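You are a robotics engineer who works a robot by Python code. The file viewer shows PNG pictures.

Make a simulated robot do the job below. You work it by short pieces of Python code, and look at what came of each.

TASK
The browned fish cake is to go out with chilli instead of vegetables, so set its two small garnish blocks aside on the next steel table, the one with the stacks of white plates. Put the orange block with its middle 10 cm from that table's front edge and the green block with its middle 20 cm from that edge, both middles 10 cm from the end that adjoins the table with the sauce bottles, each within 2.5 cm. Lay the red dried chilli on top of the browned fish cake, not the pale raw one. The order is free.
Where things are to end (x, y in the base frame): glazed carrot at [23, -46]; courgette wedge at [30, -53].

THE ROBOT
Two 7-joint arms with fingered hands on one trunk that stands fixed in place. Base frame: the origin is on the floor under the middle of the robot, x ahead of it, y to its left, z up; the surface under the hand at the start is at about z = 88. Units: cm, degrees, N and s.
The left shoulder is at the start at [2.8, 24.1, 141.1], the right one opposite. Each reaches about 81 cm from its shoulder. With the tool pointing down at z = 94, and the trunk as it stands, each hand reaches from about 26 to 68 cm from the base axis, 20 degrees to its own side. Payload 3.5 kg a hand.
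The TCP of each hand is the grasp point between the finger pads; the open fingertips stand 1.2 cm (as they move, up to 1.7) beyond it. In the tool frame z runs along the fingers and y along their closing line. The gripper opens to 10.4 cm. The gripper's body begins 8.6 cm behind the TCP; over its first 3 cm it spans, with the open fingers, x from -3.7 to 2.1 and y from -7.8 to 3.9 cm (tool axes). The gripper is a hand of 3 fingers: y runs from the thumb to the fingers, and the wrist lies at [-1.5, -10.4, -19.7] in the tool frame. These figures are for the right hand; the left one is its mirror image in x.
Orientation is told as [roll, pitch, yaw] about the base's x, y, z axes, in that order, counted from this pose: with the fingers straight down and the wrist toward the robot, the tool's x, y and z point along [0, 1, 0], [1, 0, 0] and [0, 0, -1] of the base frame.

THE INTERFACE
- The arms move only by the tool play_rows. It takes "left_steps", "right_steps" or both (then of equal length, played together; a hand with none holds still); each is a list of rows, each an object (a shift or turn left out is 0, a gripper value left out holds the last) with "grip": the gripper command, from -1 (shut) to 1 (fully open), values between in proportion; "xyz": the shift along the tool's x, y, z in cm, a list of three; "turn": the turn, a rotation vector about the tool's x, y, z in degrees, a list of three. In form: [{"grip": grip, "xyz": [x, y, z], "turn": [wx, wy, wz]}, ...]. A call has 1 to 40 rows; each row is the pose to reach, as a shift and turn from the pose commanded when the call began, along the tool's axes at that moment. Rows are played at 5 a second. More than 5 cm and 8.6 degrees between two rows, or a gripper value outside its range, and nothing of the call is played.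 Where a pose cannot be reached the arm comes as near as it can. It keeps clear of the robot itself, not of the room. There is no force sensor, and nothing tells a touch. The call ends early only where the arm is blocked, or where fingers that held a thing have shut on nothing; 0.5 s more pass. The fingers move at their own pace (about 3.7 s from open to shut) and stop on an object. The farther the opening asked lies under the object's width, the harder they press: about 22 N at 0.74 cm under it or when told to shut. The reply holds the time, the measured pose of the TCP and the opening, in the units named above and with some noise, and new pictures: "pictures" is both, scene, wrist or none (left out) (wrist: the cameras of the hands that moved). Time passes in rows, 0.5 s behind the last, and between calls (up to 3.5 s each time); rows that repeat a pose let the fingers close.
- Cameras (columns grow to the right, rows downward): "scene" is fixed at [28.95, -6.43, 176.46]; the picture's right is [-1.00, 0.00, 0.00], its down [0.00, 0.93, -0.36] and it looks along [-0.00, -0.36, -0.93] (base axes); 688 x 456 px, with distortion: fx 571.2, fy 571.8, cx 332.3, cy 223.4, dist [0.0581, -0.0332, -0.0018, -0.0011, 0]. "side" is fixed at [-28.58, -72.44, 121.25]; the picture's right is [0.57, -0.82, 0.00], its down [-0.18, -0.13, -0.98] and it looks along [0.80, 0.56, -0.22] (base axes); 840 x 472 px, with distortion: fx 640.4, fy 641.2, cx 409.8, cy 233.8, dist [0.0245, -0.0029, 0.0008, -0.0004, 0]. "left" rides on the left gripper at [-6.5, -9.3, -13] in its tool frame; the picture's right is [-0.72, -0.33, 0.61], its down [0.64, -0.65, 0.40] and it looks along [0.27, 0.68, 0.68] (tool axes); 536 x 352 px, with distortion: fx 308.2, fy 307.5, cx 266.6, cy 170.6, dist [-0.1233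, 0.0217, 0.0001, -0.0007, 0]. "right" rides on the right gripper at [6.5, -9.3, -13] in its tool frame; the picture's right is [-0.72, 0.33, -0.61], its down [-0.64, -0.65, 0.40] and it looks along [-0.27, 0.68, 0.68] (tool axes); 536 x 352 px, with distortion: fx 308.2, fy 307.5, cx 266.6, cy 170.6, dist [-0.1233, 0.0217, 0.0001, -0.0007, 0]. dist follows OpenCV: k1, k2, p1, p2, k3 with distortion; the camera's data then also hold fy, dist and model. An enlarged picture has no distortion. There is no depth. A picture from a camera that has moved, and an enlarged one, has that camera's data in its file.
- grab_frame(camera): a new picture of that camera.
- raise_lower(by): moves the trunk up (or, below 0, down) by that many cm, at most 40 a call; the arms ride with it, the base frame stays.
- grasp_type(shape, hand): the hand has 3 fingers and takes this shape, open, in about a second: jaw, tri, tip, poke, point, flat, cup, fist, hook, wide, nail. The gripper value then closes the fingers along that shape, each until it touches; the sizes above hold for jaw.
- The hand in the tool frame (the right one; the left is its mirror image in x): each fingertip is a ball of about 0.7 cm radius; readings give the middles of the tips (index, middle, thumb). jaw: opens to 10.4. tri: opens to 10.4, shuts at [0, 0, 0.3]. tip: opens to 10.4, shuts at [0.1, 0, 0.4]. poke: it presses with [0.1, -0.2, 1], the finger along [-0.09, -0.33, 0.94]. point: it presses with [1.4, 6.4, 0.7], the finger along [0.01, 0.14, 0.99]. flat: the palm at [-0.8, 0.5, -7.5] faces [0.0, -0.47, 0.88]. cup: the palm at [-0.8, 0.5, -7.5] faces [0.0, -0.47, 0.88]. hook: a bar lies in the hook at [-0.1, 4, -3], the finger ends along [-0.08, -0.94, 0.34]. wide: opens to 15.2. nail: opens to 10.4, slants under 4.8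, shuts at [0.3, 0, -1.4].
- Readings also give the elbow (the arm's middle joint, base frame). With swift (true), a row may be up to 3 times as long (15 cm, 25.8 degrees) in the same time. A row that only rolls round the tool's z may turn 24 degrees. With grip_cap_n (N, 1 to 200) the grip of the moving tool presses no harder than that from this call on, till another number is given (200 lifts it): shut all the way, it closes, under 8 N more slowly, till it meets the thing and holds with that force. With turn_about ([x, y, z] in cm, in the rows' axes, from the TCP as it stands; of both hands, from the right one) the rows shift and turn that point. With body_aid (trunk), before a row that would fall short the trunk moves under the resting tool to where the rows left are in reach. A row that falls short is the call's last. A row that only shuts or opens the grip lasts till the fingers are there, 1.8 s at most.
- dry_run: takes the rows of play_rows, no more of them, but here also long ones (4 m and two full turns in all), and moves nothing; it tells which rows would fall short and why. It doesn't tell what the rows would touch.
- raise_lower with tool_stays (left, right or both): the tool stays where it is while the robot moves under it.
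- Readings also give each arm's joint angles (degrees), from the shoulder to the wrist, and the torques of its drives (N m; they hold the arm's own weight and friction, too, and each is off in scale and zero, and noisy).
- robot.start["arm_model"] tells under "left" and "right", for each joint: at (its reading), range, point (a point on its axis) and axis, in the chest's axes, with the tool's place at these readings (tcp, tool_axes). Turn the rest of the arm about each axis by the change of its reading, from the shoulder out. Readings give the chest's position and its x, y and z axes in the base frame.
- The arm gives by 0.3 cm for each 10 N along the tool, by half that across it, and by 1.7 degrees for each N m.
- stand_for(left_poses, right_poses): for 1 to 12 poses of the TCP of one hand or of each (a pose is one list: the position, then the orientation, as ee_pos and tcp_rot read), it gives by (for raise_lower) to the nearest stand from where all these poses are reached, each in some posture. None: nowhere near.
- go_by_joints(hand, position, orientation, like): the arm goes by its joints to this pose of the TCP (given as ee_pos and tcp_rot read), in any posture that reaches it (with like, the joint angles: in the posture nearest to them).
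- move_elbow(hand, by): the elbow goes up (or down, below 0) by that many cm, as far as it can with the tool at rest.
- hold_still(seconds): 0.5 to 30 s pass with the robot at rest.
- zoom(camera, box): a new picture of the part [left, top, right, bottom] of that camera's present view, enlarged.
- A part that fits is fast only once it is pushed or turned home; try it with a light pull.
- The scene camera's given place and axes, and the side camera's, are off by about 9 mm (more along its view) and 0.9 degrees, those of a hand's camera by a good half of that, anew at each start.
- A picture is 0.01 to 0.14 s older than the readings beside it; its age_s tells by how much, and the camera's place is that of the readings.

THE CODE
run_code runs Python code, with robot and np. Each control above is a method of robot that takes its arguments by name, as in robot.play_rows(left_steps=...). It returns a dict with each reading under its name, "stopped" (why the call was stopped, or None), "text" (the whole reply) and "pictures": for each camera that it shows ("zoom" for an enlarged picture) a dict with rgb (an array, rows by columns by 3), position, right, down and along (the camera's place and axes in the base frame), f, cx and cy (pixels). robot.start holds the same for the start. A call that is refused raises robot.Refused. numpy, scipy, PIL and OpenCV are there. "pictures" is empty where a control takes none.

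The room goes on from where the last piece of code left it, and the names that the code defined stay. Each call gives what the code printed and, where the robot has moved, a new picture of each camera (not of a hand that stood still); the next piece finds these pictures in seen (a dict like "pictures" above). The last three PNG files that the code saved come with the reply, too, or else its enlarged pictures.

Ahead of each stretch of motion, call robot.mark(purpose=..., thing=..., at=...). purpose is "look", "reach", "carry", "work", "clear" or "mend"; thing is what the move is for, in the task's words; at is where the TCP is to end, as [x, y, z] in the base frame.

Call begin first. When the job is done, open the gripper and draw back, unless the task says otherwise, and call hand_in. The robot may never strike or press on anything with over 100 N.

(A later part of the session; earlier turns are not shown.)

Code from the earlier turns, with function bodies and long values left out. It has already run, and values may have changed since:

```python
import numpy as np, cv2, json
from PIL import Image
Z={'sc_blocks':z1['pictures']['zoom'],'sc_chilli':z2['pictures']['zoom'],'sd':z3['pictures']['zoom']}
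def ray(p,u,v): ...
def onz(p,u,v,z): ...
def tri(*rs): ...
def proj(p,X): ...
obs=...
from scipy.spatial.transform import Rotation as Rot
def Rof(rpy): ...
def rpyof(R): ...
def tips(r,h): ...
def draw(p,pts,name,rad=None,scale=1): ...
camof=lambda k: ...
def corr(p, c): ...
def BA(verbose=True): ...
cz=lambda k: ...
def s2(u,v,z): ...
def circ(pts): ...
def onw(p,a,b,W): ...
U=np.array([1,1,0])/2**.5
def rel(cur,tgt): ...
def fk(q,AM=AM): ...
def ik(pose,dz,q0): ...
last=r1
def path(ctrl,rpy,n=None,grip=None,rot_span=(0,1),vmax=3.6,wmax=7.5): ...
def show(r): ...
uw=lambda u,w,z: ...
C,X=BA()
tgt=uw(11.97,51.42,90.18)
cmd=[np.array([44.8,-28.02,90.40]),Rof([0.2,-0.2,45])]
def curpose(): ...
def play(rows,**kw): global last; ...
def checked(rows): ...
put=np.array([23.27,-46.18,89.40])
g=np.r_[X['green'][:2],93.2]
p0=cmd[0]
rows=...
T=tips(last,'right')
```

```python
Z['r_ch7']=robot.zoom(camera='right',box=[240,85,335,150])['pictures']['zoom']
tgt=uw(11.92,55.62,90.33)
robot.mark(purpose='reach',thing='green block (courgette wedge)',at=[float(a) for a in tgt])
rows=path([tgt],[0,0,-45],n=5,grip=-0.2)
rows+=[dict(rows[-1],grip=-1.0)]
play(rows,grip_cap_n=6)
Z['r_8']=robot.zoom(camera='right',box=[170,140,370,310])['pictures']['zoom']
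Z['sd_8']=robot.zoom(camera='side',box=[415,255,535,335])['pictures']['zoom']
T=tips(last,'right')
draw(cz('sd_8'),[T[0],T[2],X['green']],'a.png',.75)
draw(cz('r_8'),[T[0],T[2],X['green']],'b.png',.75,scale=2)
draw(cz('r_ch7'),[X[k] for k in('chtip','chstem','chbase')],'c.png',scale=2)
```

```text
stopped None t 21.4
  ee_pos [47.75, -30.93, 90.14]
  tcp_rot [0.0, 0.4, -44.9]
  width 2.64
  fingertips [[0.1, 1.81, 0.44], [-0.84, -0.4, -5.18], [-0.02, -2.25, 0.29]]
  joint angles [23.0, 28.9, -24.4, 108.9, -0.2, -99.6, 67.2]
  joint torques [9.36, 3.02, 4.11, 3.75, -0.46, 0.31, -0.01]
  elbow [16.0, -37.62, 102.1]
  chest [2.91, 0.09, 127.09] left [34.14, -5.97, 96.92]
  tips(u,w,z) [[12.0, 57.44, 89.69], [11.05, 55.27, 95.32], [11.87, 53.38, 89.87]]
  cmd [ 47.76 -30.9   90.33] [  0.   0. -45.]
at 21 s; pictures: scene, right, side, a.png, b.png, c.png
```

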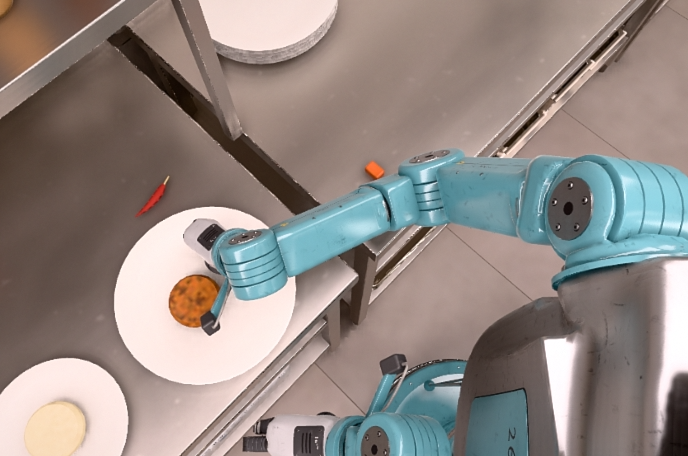

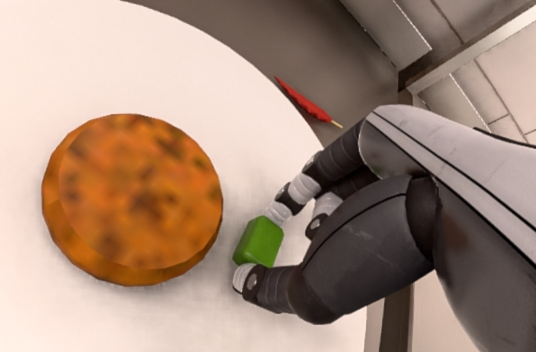

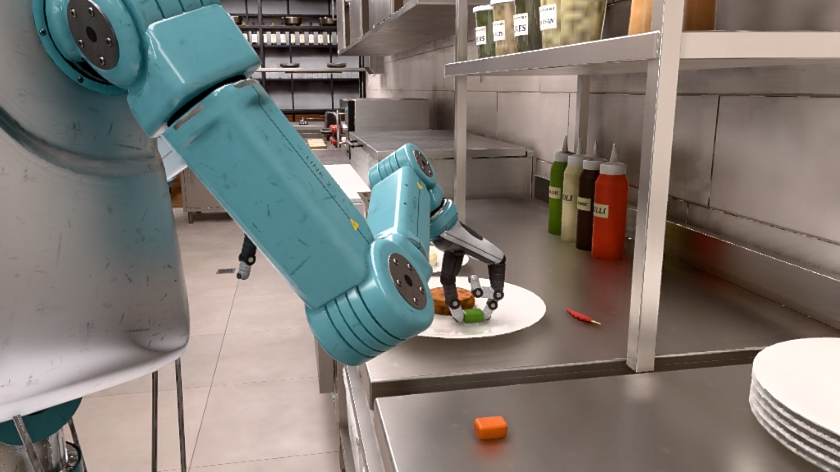

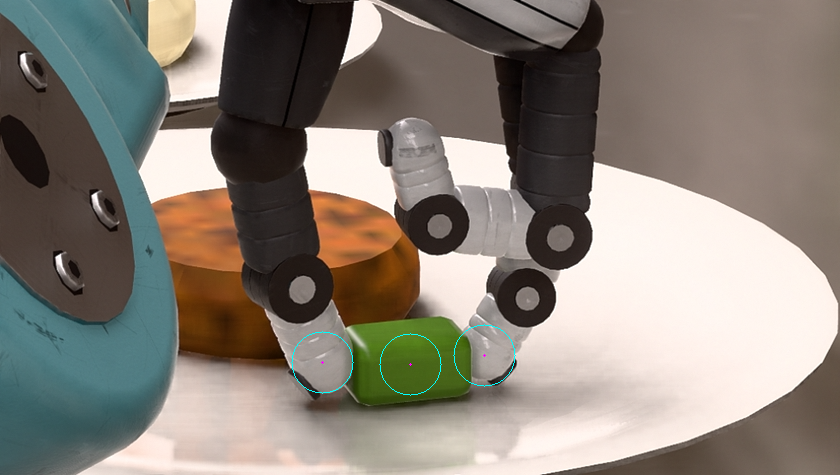

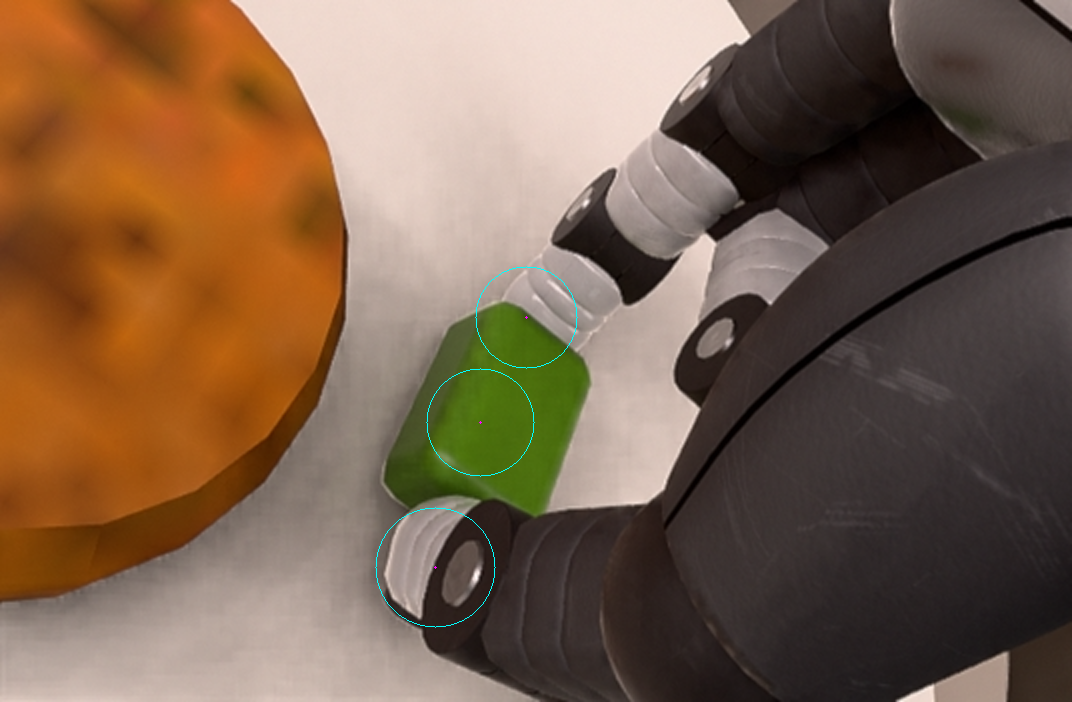

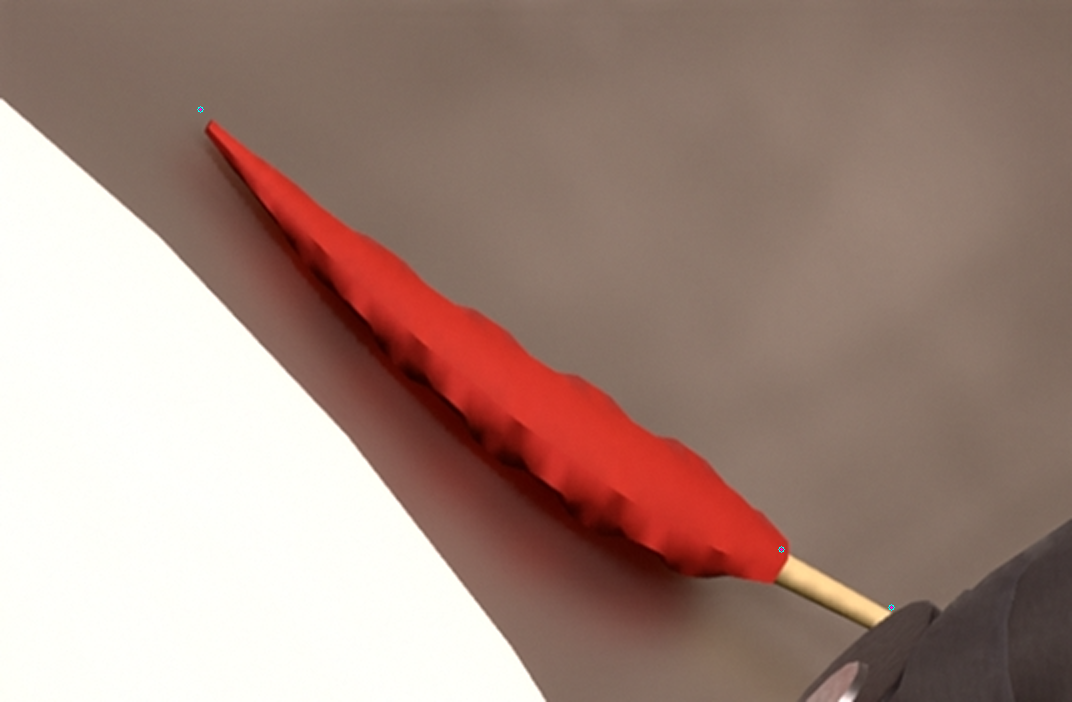

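```python
Z['r_ch8']=robot.zoom(camera='right',box=[260,68,355,135])['pictures']['zoom']
put=np.array([30.42,-53.5,89.3])
p0=cmd[0]
rows=checked(path([p0+[0,0,2],p0+[0,0,6],put+[0,0,7],put+[0,0,2],put],[0,0,-45],n=18))
robot.mark(purpose='carry',thing='green block (courgette wedge)',at=put.tolist())
play(rows)
Z['sd_9']=robot.zoom(camera='side',box=[540,375,660,455])['pictures']['zoom']
Z['r_9']=robot.zoom(camera='right',box=[170,140,370,310])['pictures']['zoom']
```

```text
18 every row is in reach
stopped None t 25.5
  ee_pos [30.41, -53.54, 89.24]
  tcp_rot [-0.1, 0.1, -45.0]
  width 2.6
  fingertips [[0.1, 1.81, 0.44], [-0.85, -0.32, -5.81], [-0.02, -2.25, 0.29]]
  joint angles [-29.2, 38.4, 31.4, 120.3, 22.1, -71.6, 44.9]
  joint torques [0.59, 6.23, 4.52, 2.59, -0.29, 0.41, 0.02]
  elbow [-5.66, -44.24, 106.85]
  chest [2.91, 0.1, 127.11] left [34.14, -5.96, 96.92]
  tips(u,w,z) [[-16.26, 61.17, 88.8], [-17.2, 59.05, 95.05], [-16.38, 57.11, 88.95]]
  cmd [ 30.42 -53.5   89.3 ] [  0.   0. -45.]
at 26 s; pictures: scene, right, side, 068_zoom.png, 071_zoom.png, 072_zoom.png
```

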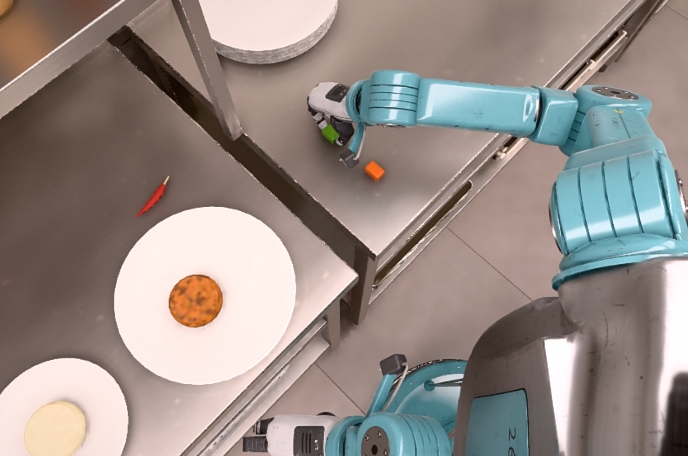

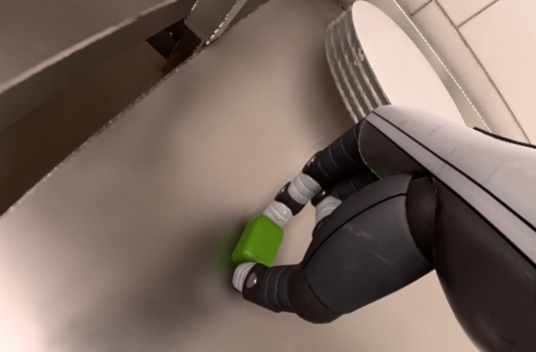

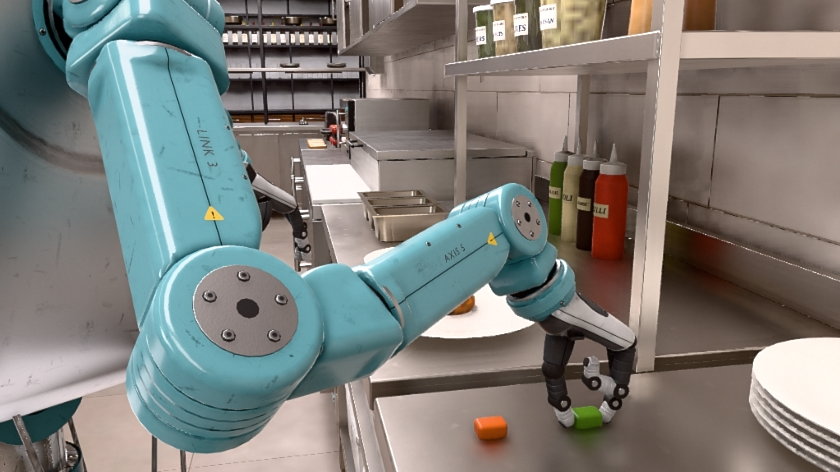

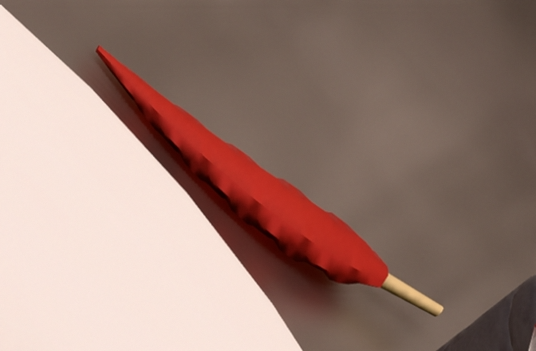

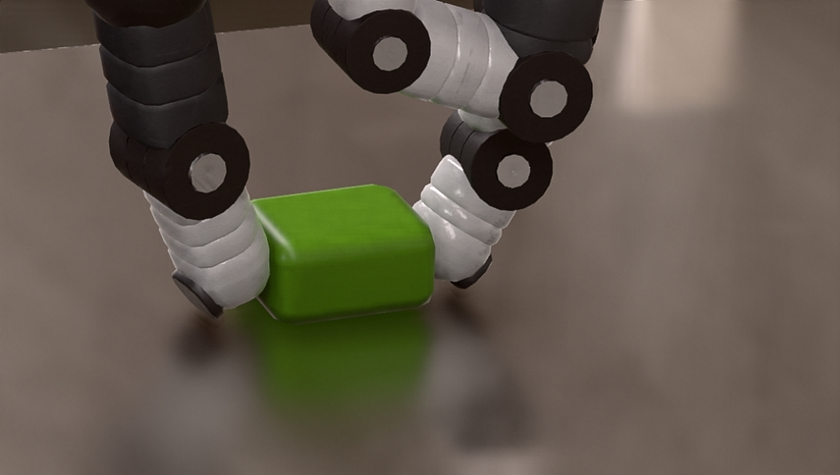

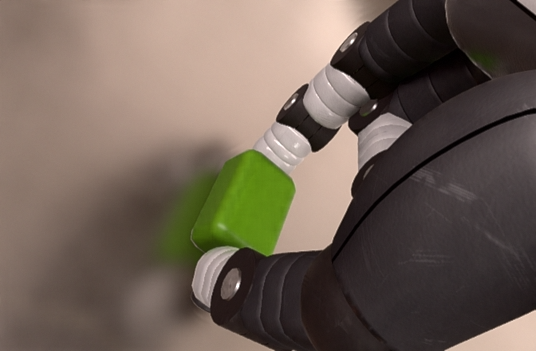

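```python
obs['chtip']+=[('r_ch7',104.3,62.5),('r_ch8',98,48),('sd_ch',189,135)]
obs['chbase']+=[('r_ch7',391,284),('r_ch8',385.5,280),('sd_ch',527,306)]
obs['chstem']+=[('r_ch8',440,311),('sd_ch',640,341)]
obs['green']+=[('r_7',187.7,234.5)]
obs['orange']+=[('r_3',196,234,.15)]
C,X=BA()
views=['sc_chilli','sd_ch','r_ch7','r_ch8','r_2']
def redmask(p):
    im=p['rgb'].astype(float);R_,G_,B_=im[...,0],im[...,1],im[...,2]
    m=((R_>2.3*G_)&(R_>2.2*B_)&(R_>35)).astype(np.uint8)
    n,lab=cv2.connectedComponents(m);u,v=proj(p,[58.9,-42.5,88.5])[0]
    return (lab==lab[int(v),int(u)]).astype(np.uint8)
M={k:redmask(cz(k)) for k in views}
ax=np.array([np.cos(np.radians(59)),np.sin(np.radians(59)),0]);nx=np.array([ax[1],-ax[0],0]);c0=np.array([59.0,-42.3,88.5])
for s in(-1.5,-1,-.5,0,.5,1,2):
    c=c0+s*ax;lines=[]
    for k in views:
        p=cz(k);d=c-p['position'];d-=ax*(d@ax);d/=np.linalg.norm(d);n=np.cross(ax,d)
        ts=np.linspace(-1.3,1.3,261);uv=proj(p,c+ts[:,None]*n).round().astype(int)
        ins=M[k][uv[:,1].clip(0,M[k].shape[0]-1),uv[:,0].clip(0,M[k].shape[1]-1)]>0
        a,b=ts[ins].min(),ts[ins].max();lines.append((n@nx,n[2],(a+b)/2,b-a))
    L=np.array(lines);ce=np.linalg.lstsq(L[:,:2],L[:,2],rcond=None)[0];ab=np.linalg.lstsq(L[:,:2]**2,L[:,3]**2,rcond=None)[0]
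    print(s,'centre',c+ce[0]*nx+[0,0,ce[1]],'w,h',np.sqrt(np.abs(ab)),'widths',L[:,3],'nz',L[:,1])
```

```text
cost 16.41146207093867 142 max 1.5562329905609618
scene [-0.27  0.56  1.34 -1.09 -0.65  0.56]
side [ 0.1  -0.37  0.23 -0.15  0.54  0.63]
right [-0.24 -0.46  0.38  0.27  0.01 -0.14]
left [-0.26  0.03 -0.71  0.19 -0.1  -0.33]
orange [ 44.88 -28.01  89.64] [0.1  0.07 0.11]
green [ 47.73 -30.84  89.62] [0.08 0.07 0.1 ]
caketop [ 50.77 -24.81  91.01] [0.12 0.08 0.13]
chtip [ 62.15 -39.04  88.16] [0.09 0.09 0.11]
chstem [ 57.26 -45.96  88.67] [0.09 0.09 0.11]
chbase [ 57.78 -44.55  88.63] [0.08 0.09 0.11]
c1 [ 26.26 -29.06  87.87] [0.09 0.09 0.13]
c2 [ 23.18 -32.19  87.95] [0.09 0.09 0.14]
-1.5 centre [ 58.35 -43.66  88.3 ] w,h [1.17 1.16] widths [1.16 1.2  1.21 1.13 1.12] nz [-0.45 -0.87 -0.79 -0.84 -0.85]
-1 centre [ 58.52 -43.18  88.34] w,h [1.37 1.15] widths [1.31 1.15 1.32 1.25 1.18] nz [-0.45 -0.87 -0.79 -0.84 -0.85]
-0.5 centre [ 58.83 -42.78  88.25] w,h [1.27 1.19] widths [1.24 1.17 1.25 1.26 1.19] nz [-0.45 -0.87 -0.79 -0.84 -0.85]
0 centre [ 59.03 -42.32  88.28] w,h [1.39 1.12] widths [1.32 1.11 1.28 1.25 1.19] nz [-0.45 -0.87 -0.79 -0.84 -0.85]
0.5 centre [ 59.33 -41.91  88.25] w,h [1.29 1.08] widths [1.24 1.09 1.2  1.24 1.07] nz [-0.45 -0.87 -0.79 -0.84 -0.85]
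1 centre [ 59.62 -41.51  88.23] w,h [1.12 1.01] widths [1.08 0.96 1.09 1.13 1.01] nz [-0.45 -0.87 -0.79 -0.84 -0.85]
2 centre [ 60.24 -40.71  88.24] w,h [1.   0.72] widths [0.93 0.73 0.91 0.87 0.75] nz [-0.45 -0.87 -0.79 -0.84 -0.85]
at 26 s; pictures: none, as the robot has not moved
```

```python
p0=cmd[0].copy();up=p0+[0,0,5.5]+3*U
robot.mark(purpose='clear',thing='green block (courgette wedge)',at=up.tolist())
rows=[{'grip':-0.08}]+path([p0+[0,0,4.5],up],[0,0,-45],n=5)
play(checked(rows))
ch=np.array([59.03,-42.32,88.4]);hov=np.r_[ch[:2],92.3]
robot.mark(purpose='reach',thing='red dried chilli',at=[59.0,-42.3,88.5])
last=robot.grasp_type(shape='nail',hand='right');show(last)
rows=checked(path([uw(9,58,96.5),hov],[0,0,-31],n=14,grip=-0.52))
play(rows)
Z['sd_10']=robot.zoom(camera='side',box=[525,255,645,335])['pictures']['zoom']
Z['r_10']=robot.zoom(camera='right',box=[150,140,370,320])['pictures']['zoom']
T=tips(last,'right')
draw(cz('sd_10'),[T[0],T[2],ch],'a.png',.7)
draw(cz('r_10'),[T[0],T[2],ch],'b.png',.7,scale=2)
```

```text
6 every row is in reach
stopped None t 28.1
  ee_pos [32.62, -51.38, 94.72]
  tcp_rot [-0.2, 0.1, -45.0]
  width 4.85
  fingertips [[0.01, 3.13, 0.41], [-0.95, -0.36, -4.72], [-0.08, -3.15, 0.27]]
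  joint angles [-24.7, 44.1, 31.6, 126.9, 25.5, -83.4, 49.1]
  joint torques [1.89, 7.61, 5.26, 2.82, -0.26, 0.4, -0.03]
  elbow [-2.89, -45.94, 107.6]
  chest [2.91, 0.09, 127.1] left [34.15, -5.97, 96.92]
  tips(u,w,z) [[-13.26, 62.53, 94.3], [-14.2, 59.05, 99.44], [-13.35, 56.25, 94.46]]
  cmd [ 32.54 -51.38  94.8 ] [  0.   0. -45.]
stopped None t 29.0
  ee_pos [32.6, -51.4, 94.7]
  tcp_rot [-0.1, 0.1, -45.0]
  width 9.67
  fingertips [[0.02, 5.73, 0.22], [-0.95, -0.36, -4.72], [0.07, -5.79, 0.24]]
  joint angles [-24.7, 44.1, 31.7, 126.9, 25.6, -83.4, 49.0]
  joint torques [1.62, 6.96, 5.34, 2.86, -0.36, 0.46, -0.01]
  elbow [-3.0, -46.0, 107.88]
  chest [2.91, 0.09, 127.1] left [34.14, -5.97, 96.92]
  tips(u,w,z) [[-13.27, 65.13, 94.47], [-14.24, 59.05, 99.42], [-13.22, 53.61, 94.47]]
14 every row is in reach
stopped None t 32.5
  ee_pos [59.01, -42.22, 92.03]
  tcp_rot [0.1, 0.1, -31.2]
  width 2.54
  fingertips [[0.25, 2.0, -1.41], [-0.95, -0.36, -4.72], [0.19, -1.95, -1.5]]
  joint angles [39.5, 33.4, -18.1, 76.8, 15.7, -74.5, 39.1]
  joint torques [12.69, 4.85, 4.27, 3.73, -0.34, 0.6, 0.03]
  elbow [21.97, -39.87, 107.57]
  chest [2.9, 0.09, 127.1] left [34.14, -5.97, 96.93]
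  tips(u,w,z) [[12.59, 73.47, 93.44], [10.86, 71.47, 96.75], [11.59, 69.64, 93.53]]
  cmd [ 59.03 -42.32  92.3 ] [  0.   0. -31.]
at 32 s; pictures: scene, right, side, a.png, b.png
```

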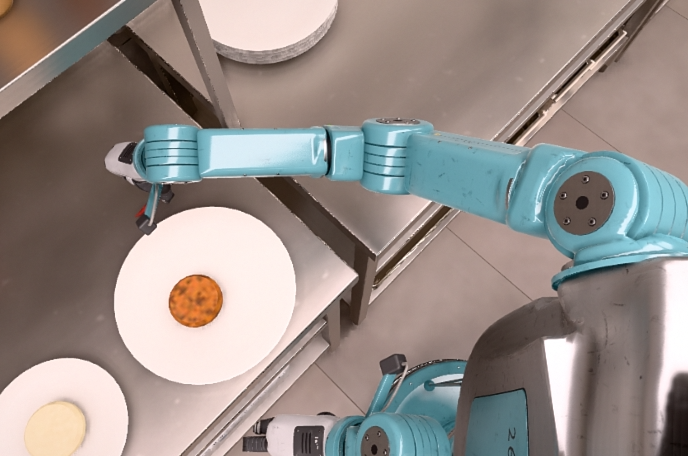

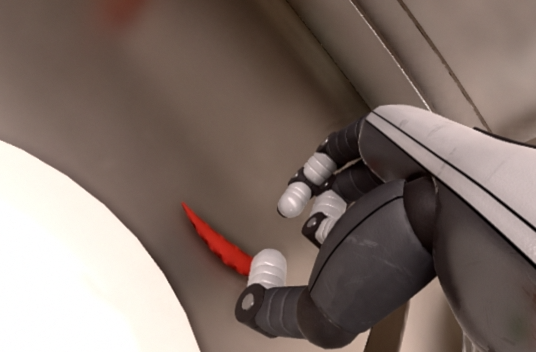

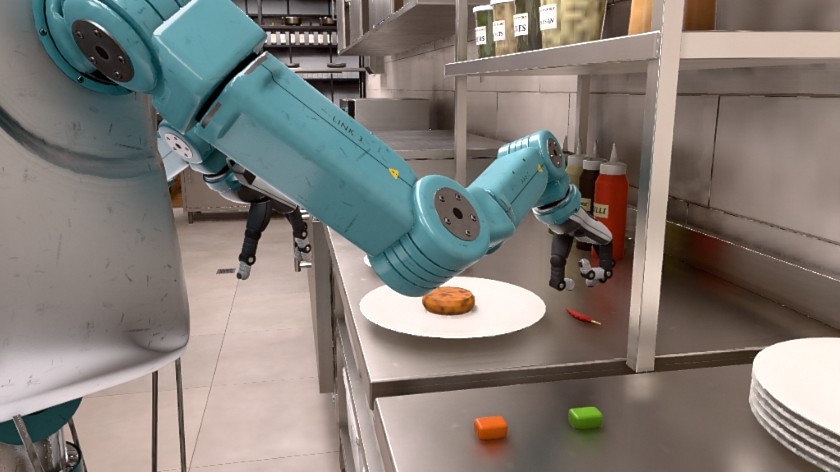

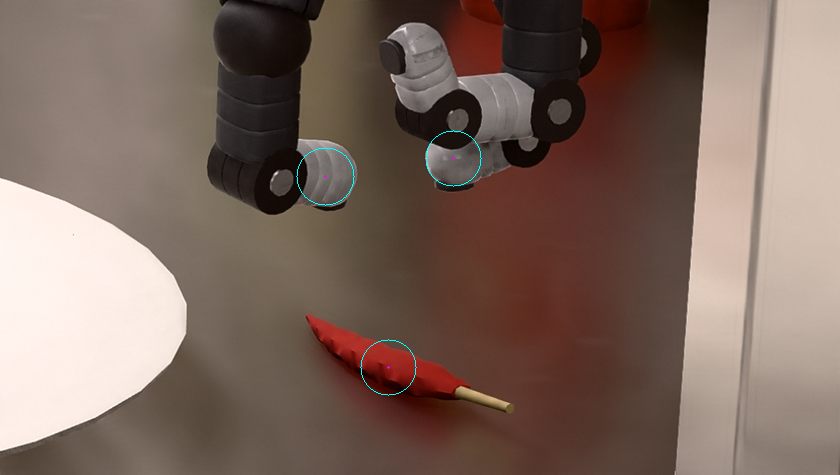

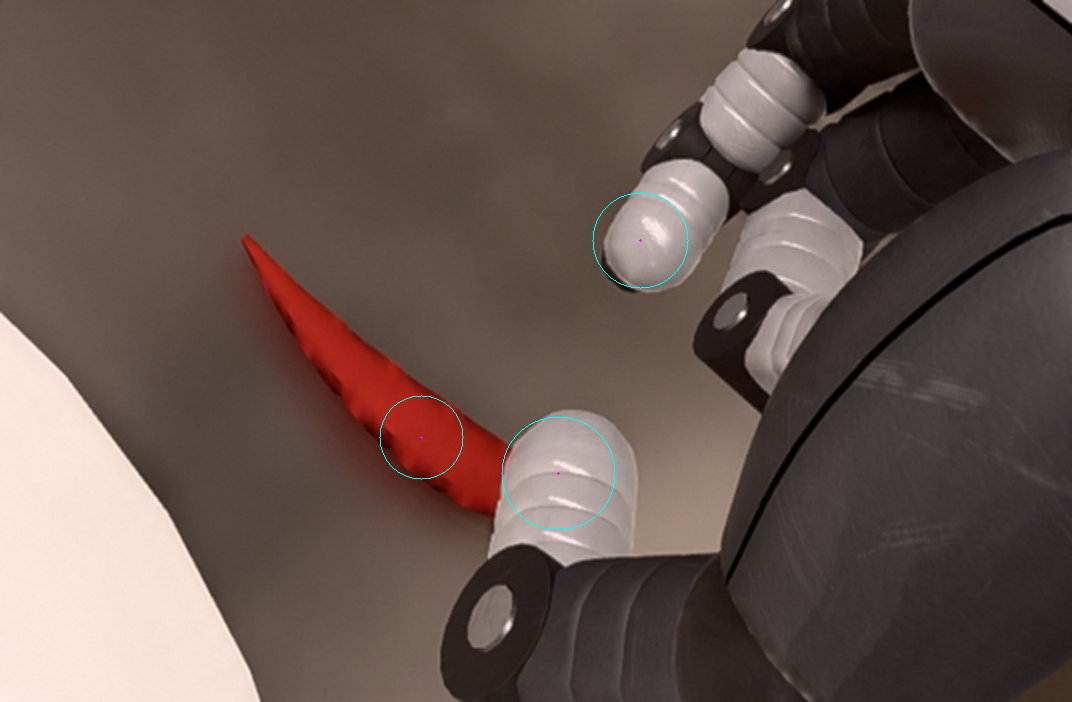

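```python
tgt=np.array([58.92,-42.56,87.48])
robot.mark(purpose='reach',thing='red dried chilli',at=tgt.tolist())
rows=path([tgt],[0,0,-31],n=7)
rows+=[dict(rows[-1]),dict(rows[-1],grip=-1.0)]
play(checked(rows),grip_cap_n=5)
Z['sd_11']=robot.zoom(camera='side',box=[525,265,645,345])['pictures']['zoom']
Z['r_11']=robot.zoom(camera='right',box=[170,120,370,320])['pictures']['zoom']
T=tips(last,'right')
draw(cz('sd_11'),[T[0],T[2],ch],'a.png')
draw(cz('r_11'),[T[0],T[2],ch],'b.png',scale=2)
```

```text
9 every row is in reach
stopped None t 35.7
  ee_pos [59.02, -42.57, 87.35]
  tcp_rot [0.1, 0.0, -30.7]
  width 0.94
  fingertips [[0.39, 1.02, -1.39], [-0.87, -0.39, -5.01], [0.3, -1.32, -1.6]]
  joint angles [37.3, 31.6, -18.6, 70.4, 14.2, -66.3, 39.0]
  joint torques [11.44, 4.42, 3.57, 3.41, -0.06, 0.19, -0.05]
  elbow [21.17, -39.07, 106.34]
  chest [2.89, 0.1, 127.1] left [34.13, -5.96, 96.93]
  tips(u,w,z) [[12.26, 72.73, 88.74], [10.68, 71.67, 92.36], [11.59, 70.48, 88.95]]
  cmd [ 58.92 -42.56  87.48] [  0.   0. -31.]
at 36 s; pictures: scene, right, side, a.png, b.png
```

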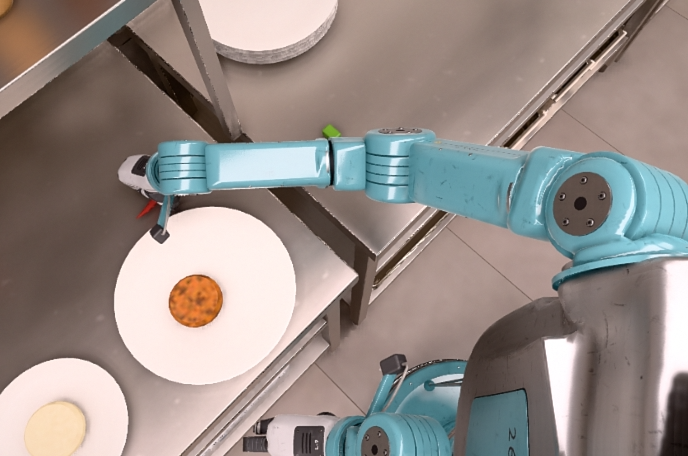

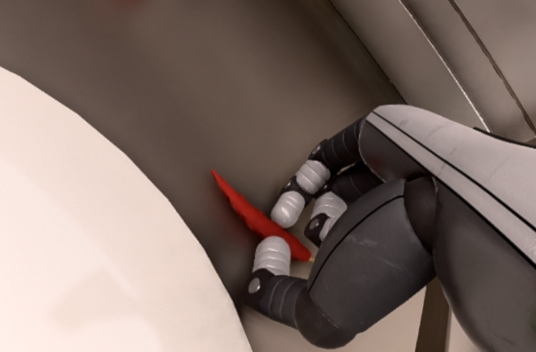

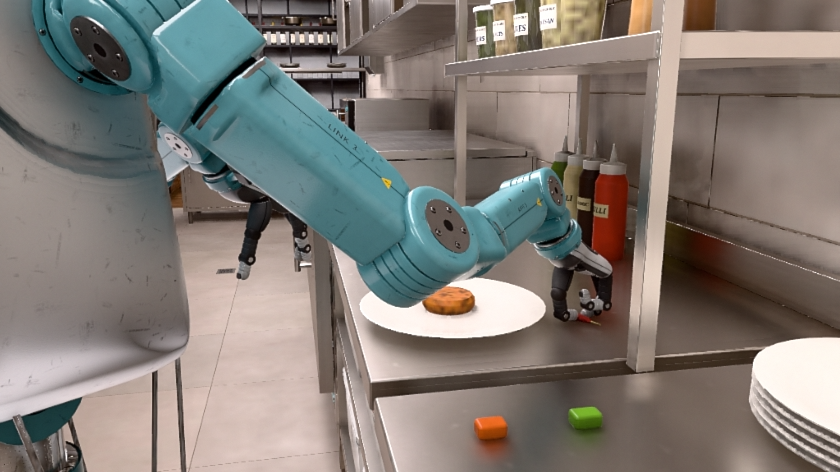

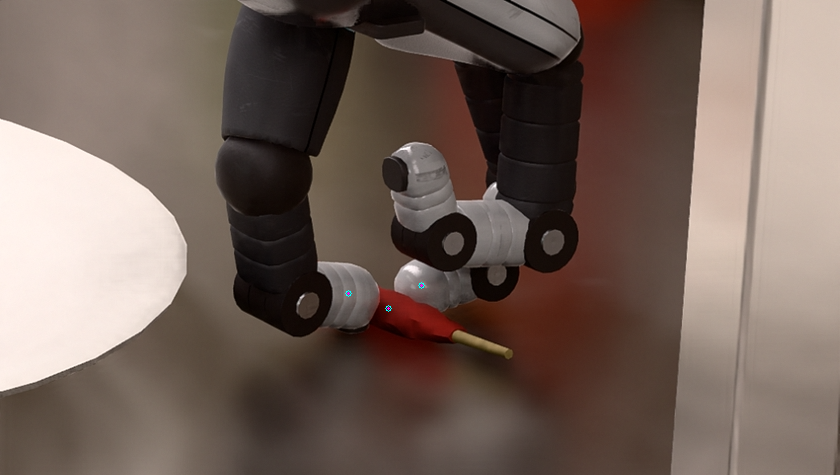

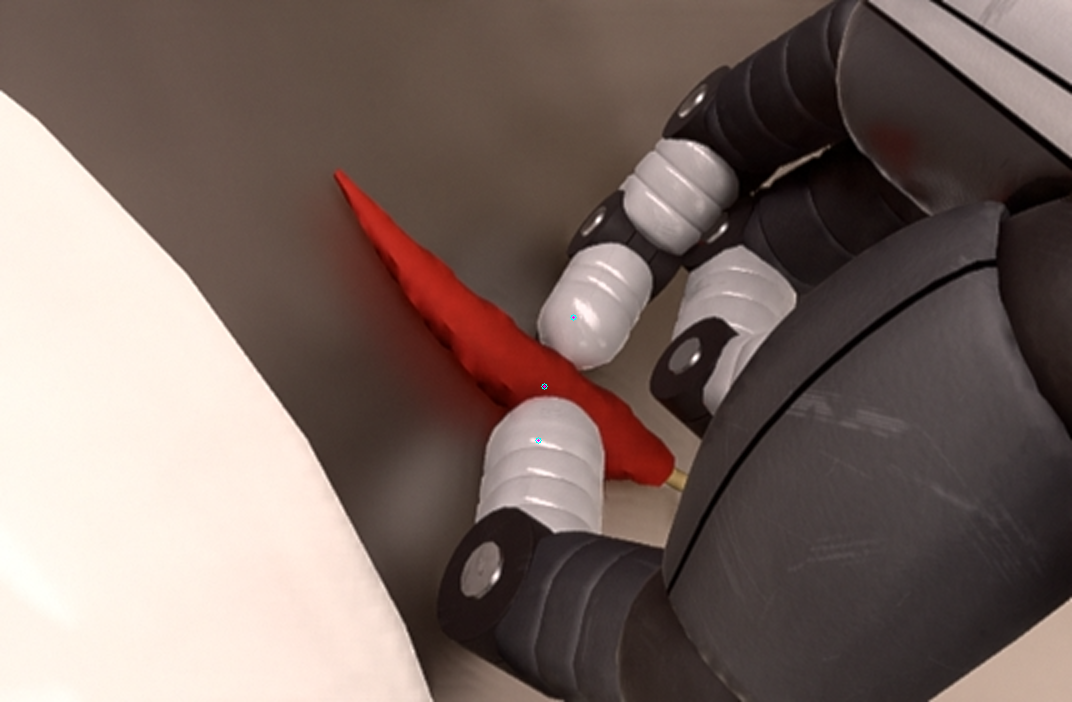

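```python
robot.mark(purpose='carry',thing='red dried chilli',at=[50.6,-25.0,90.5])
play(path([cmd[0]+[0,0,2.6]],[0,0,-31],n=5))
Z['sd_12']=robot.zoom(camera='side',box=[535,270,635,335])['pictures']['zoom']
Z['r_12']=robot.zoom(camera='right',box=[170,120,370,320])['pictures']['zoom']
T=tips(last,'right')
draw(cz('sd_12'),[T[0],T[2]],'a.png')
draw(cz('r_12'),[T[0],T[2]],'b.png',scale=2)
```

```text
stopped None t 37.0
  ee_pos [58.83, -42.56, 90.05]
  tcp_rot [0.0, 0.0, -30.7]
  width 0.78
  fingertips [[0.46, 0.95, -1.26], [-0.93, -0.3, -5.69], [0.26, -1.27, -1.49]]
  joint angles [38.1, 33.7, -19.0, 74.8, 15.9, -70.7, 39.5]
  joint torques [12.82, 4.95, 4.45, 3.79, -0.16, 0.45, -0.05]
  elbow [21.21, -40.06, 107.27]
  chest [2.91, 0.09, 127.1] left [34.14, -5.97, 96.93]
  tips(u,w,z) [[12.19, 72.5, 91.31], [10.53, 71.63, 95.74], [11.44, 70.4, 91.54]]
  cmd [ 58.92 -42.56  90.08] [  0.   0. -31.]
at 37 s; pictures: scene, right, side, a.png, b.png
```

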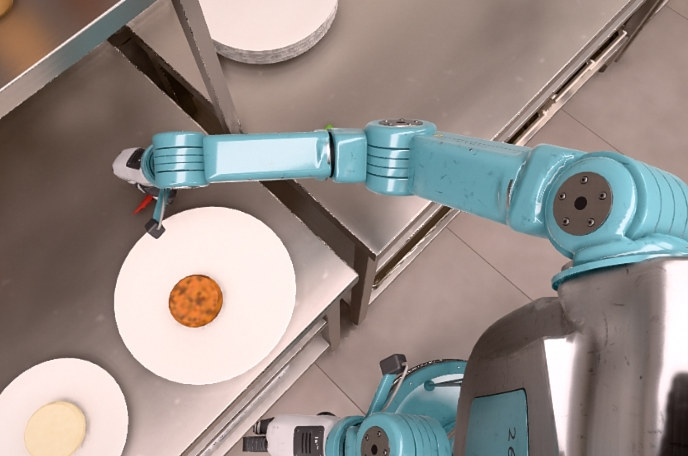

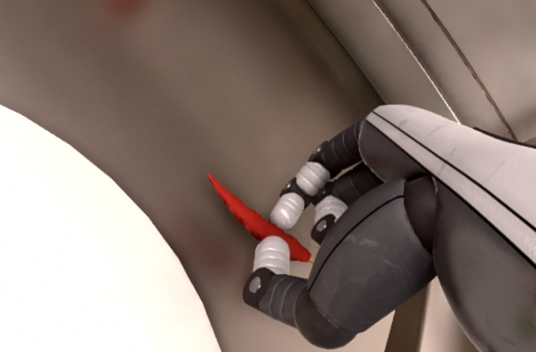

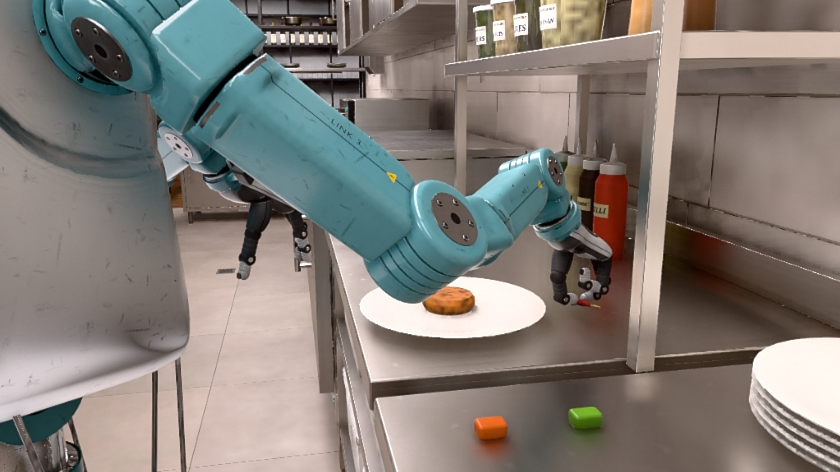

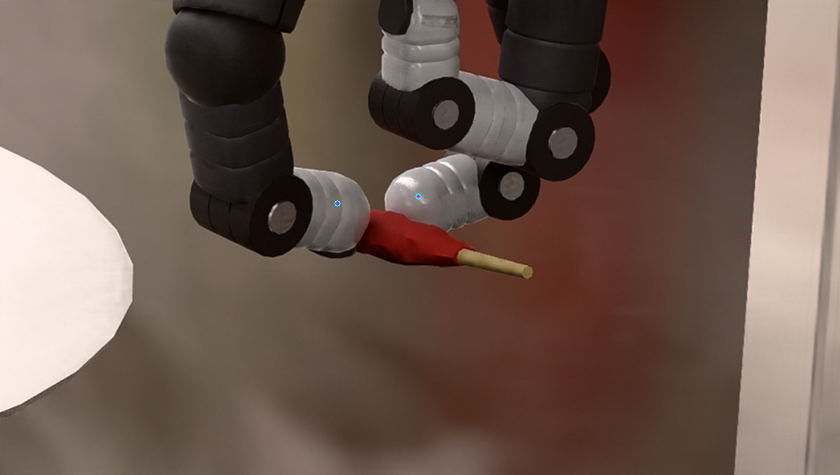

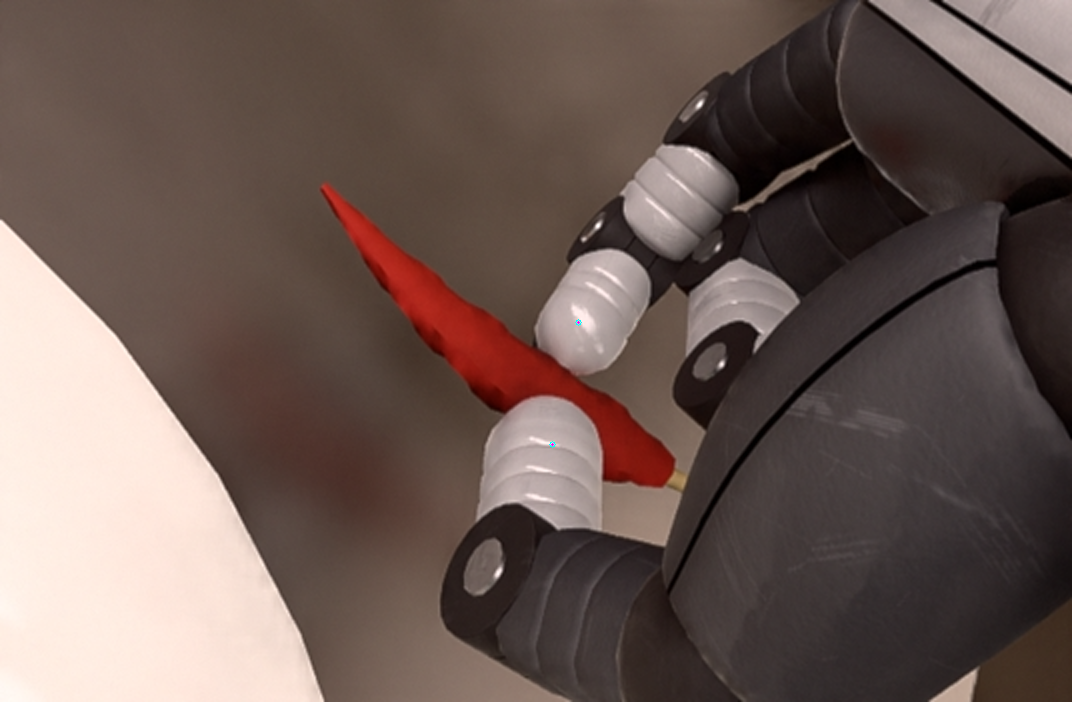

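```python
put=np.array([50.48,-25.4,90.8]);p0=cmd[0].copy()
robot.mark(purpose='carry',thing='red dried chilli',at=put.tolist())
play(checked(path([p0+[0,0,2.8],put+[0,0,2.6],put],[0,0,-31],n=13)))
Z['sd_13']=robot.zoom(camera='side',box=[400,255,500,320])['pictures']['zoom']
Z['r_13']=robot.zoom(camera='right',box=[170,120,370,320])['pictures']['zoom']
Z['l_13']=robot.grab_frame(camera='left')['pictures']['left']
T=tips(last,'right')
draw(cz('sd_13'),[T[0],T[2]],'a.png')
draw(cz('r_13'),[T[0],T[2],X['caketop']],'b.png',scale=2)
draw(cz('l_13'),[T[0],T[2]],'c.png',scale=2)
```

```text
13 every row is in reach
stopped None t 40.0
  ee_pos [50.54, -25.44, 90.77]
  tcp_rot [0.0, 0.1, -30.7]
  width 0.78
  fingertips [[0.46, 0.95, -1.26], [-0.93, -0.3, -5.69], [0.26, -1.27, -1.49]]
  joint angles [27.4, 24.8, -28.7, 106.0, 1.1, -94.4, 58.1]
  joint torques [9.95, 1.41, 3.89, 3.66, -0.42, 0.43, 0.0]
  elbow [18.23, -35.39, 102.04]
  chest [2.91, 0.09, 127.1] left [34.14, -5.97, 96.92]
  tips(u,w,z) [[18.43, 54.54, 92.03], [16.78, 53.67, 96.46], [17.69, 52.43, 92.26]]
  cmd [ 50.48 -25.4   90.8 ] [  0.   0. -31.]
at 40 s; pictures: scene, right, side, a.png, b.png, c.png
```

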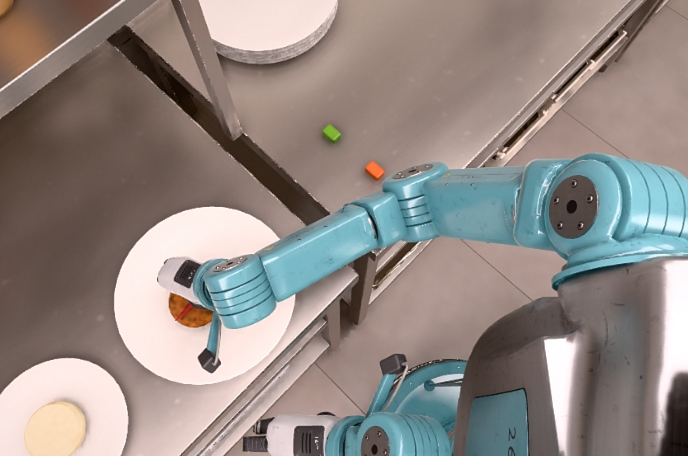

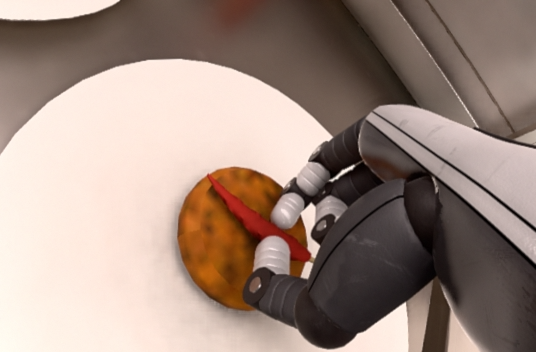

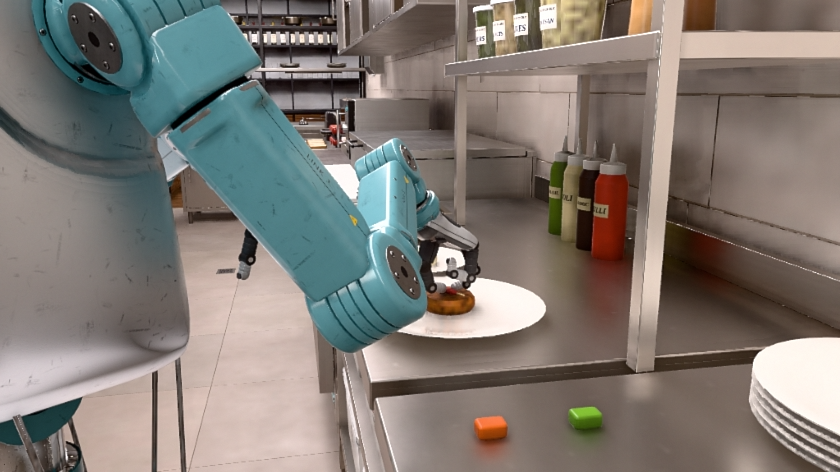

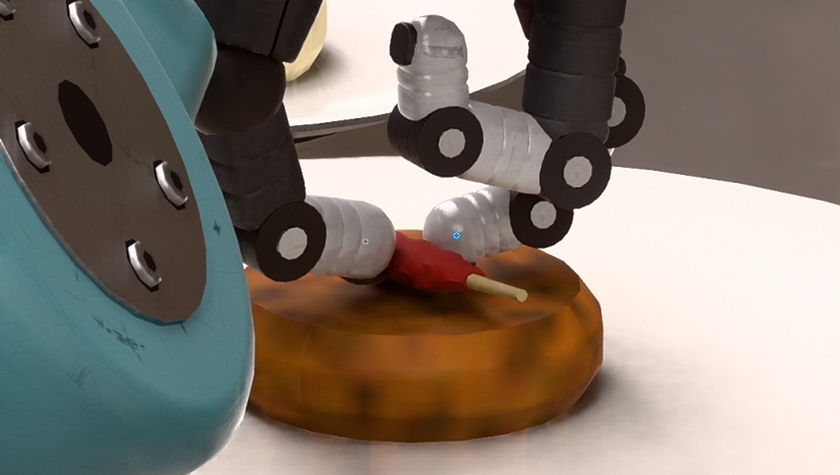

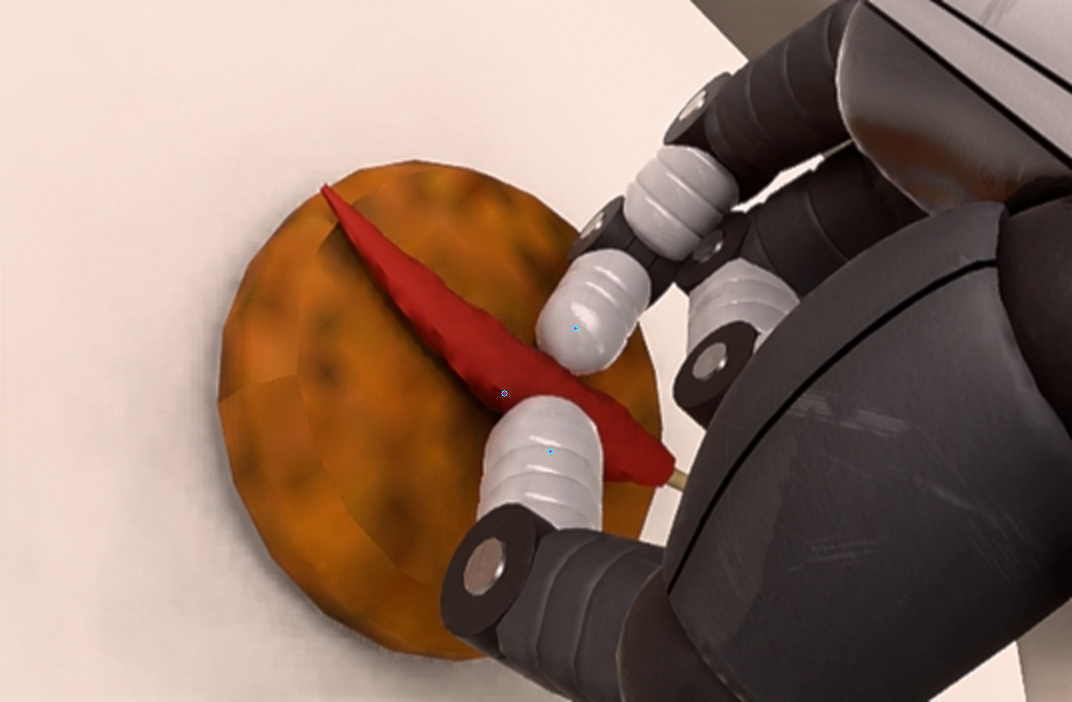

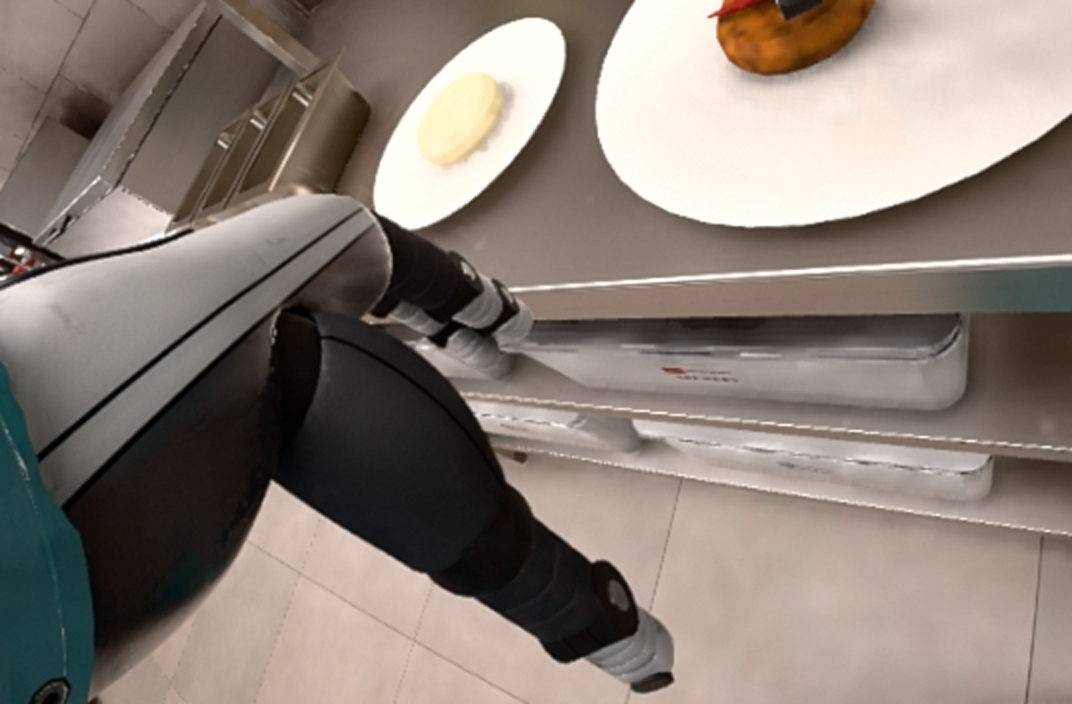

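```python
put=cmd[0]+[0,0,-0.17]
robot.mark(purpose='carry',thing='red dried chilli',at=put.tolist())
play(path([put],[0,0,-31],n=1))
end=np.array([42,-35,104.]);p0=cmd[0].copy()
robot.mark(purpose='clear',thing='red dried chilli',at=end.tolist())
rows=[{'grip':-0.52}]+path([p0+[0,0,3],p0+[0,0,8],end],[0,0,-15],n=12,rot_span=(.35,1),grip=lambda s:1.0 if s>.4 else None)
play(checked(rows))
Z['sd_14']=robot.zoom(camera='side',box=[400,255,500,320])['pictures']['zoom']
Z['sc_14']=robot.zoom(camera='scene',box=[145,255,245,345])['pictures']['zoom']
Z['sd_15']=robot.zoom(camera='side',box=[360,350,660,472])['pictures']['zoom']
```

```text
stopped None t 40.5
  ee_pos [50.55, -25.35, 90.62]
  tcp_rot [0.0, 0.1, -30.7]
  width 0.78
  fingertips [[0.46, 0.95, -1.26], [-0.93, -0.3, -5.69], [0.26, -1.27, -1.49]]
  joint angles [27.3, 24.8, -28.7, 105.9, 1.1, -94.2, 58.1]
  joint torques [9.57, 1.63, 3.93, 3.58, -0.44, 0.47, 0.01]
  elbow [18.23, -35.29, 102.19]
  chest [2.91, 0.09, 127.1] left [34.15, -5.97, 96.92]
  tips(u,w,z) [[18.5, 54.48, 91.88], [16.85, 53.62, 96.31], [17.76, 52.38, 92.11]]
  cmd [ 50.48 -25.4   90.63] [  0.   0. -31.]
13 every row is in reach
stopped None t 44.4
  ee_pos [41.81, -35.17, 103.92]
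  tcp_rot [0.2, 0.0, -14.9]
  width 9.18
  fingertips [[-0.01, 5.83, 0.19], [-0.86, -0.39, -4.76], [-0.03, -6.02, 0.24]]
  joint angles [17.0, 44.8, 1.6, 132.8, 33.7, -103.3, 38.7]
  joint torques [6.75, 6.3, 4.68, 1.98, -0.27, 0.52, 0.01]
  elbow [12.32, -45.49, 106.57]
  chest [2.92, 0.09, 127.06] left [34.15, -5.96, 96.92]
  tips(u,w,z) [[7.61, 59.48, 103.73], [3.74, 54.54, 108.68], [1.65, 49.24, 103.68]]
  cmd [ 42. -35. 104.] [  0.   0. -15.]
at 45 s; pictures: scene, right, side, 100_zoom.png, 101_zoom.png, 102_zoom.png
```

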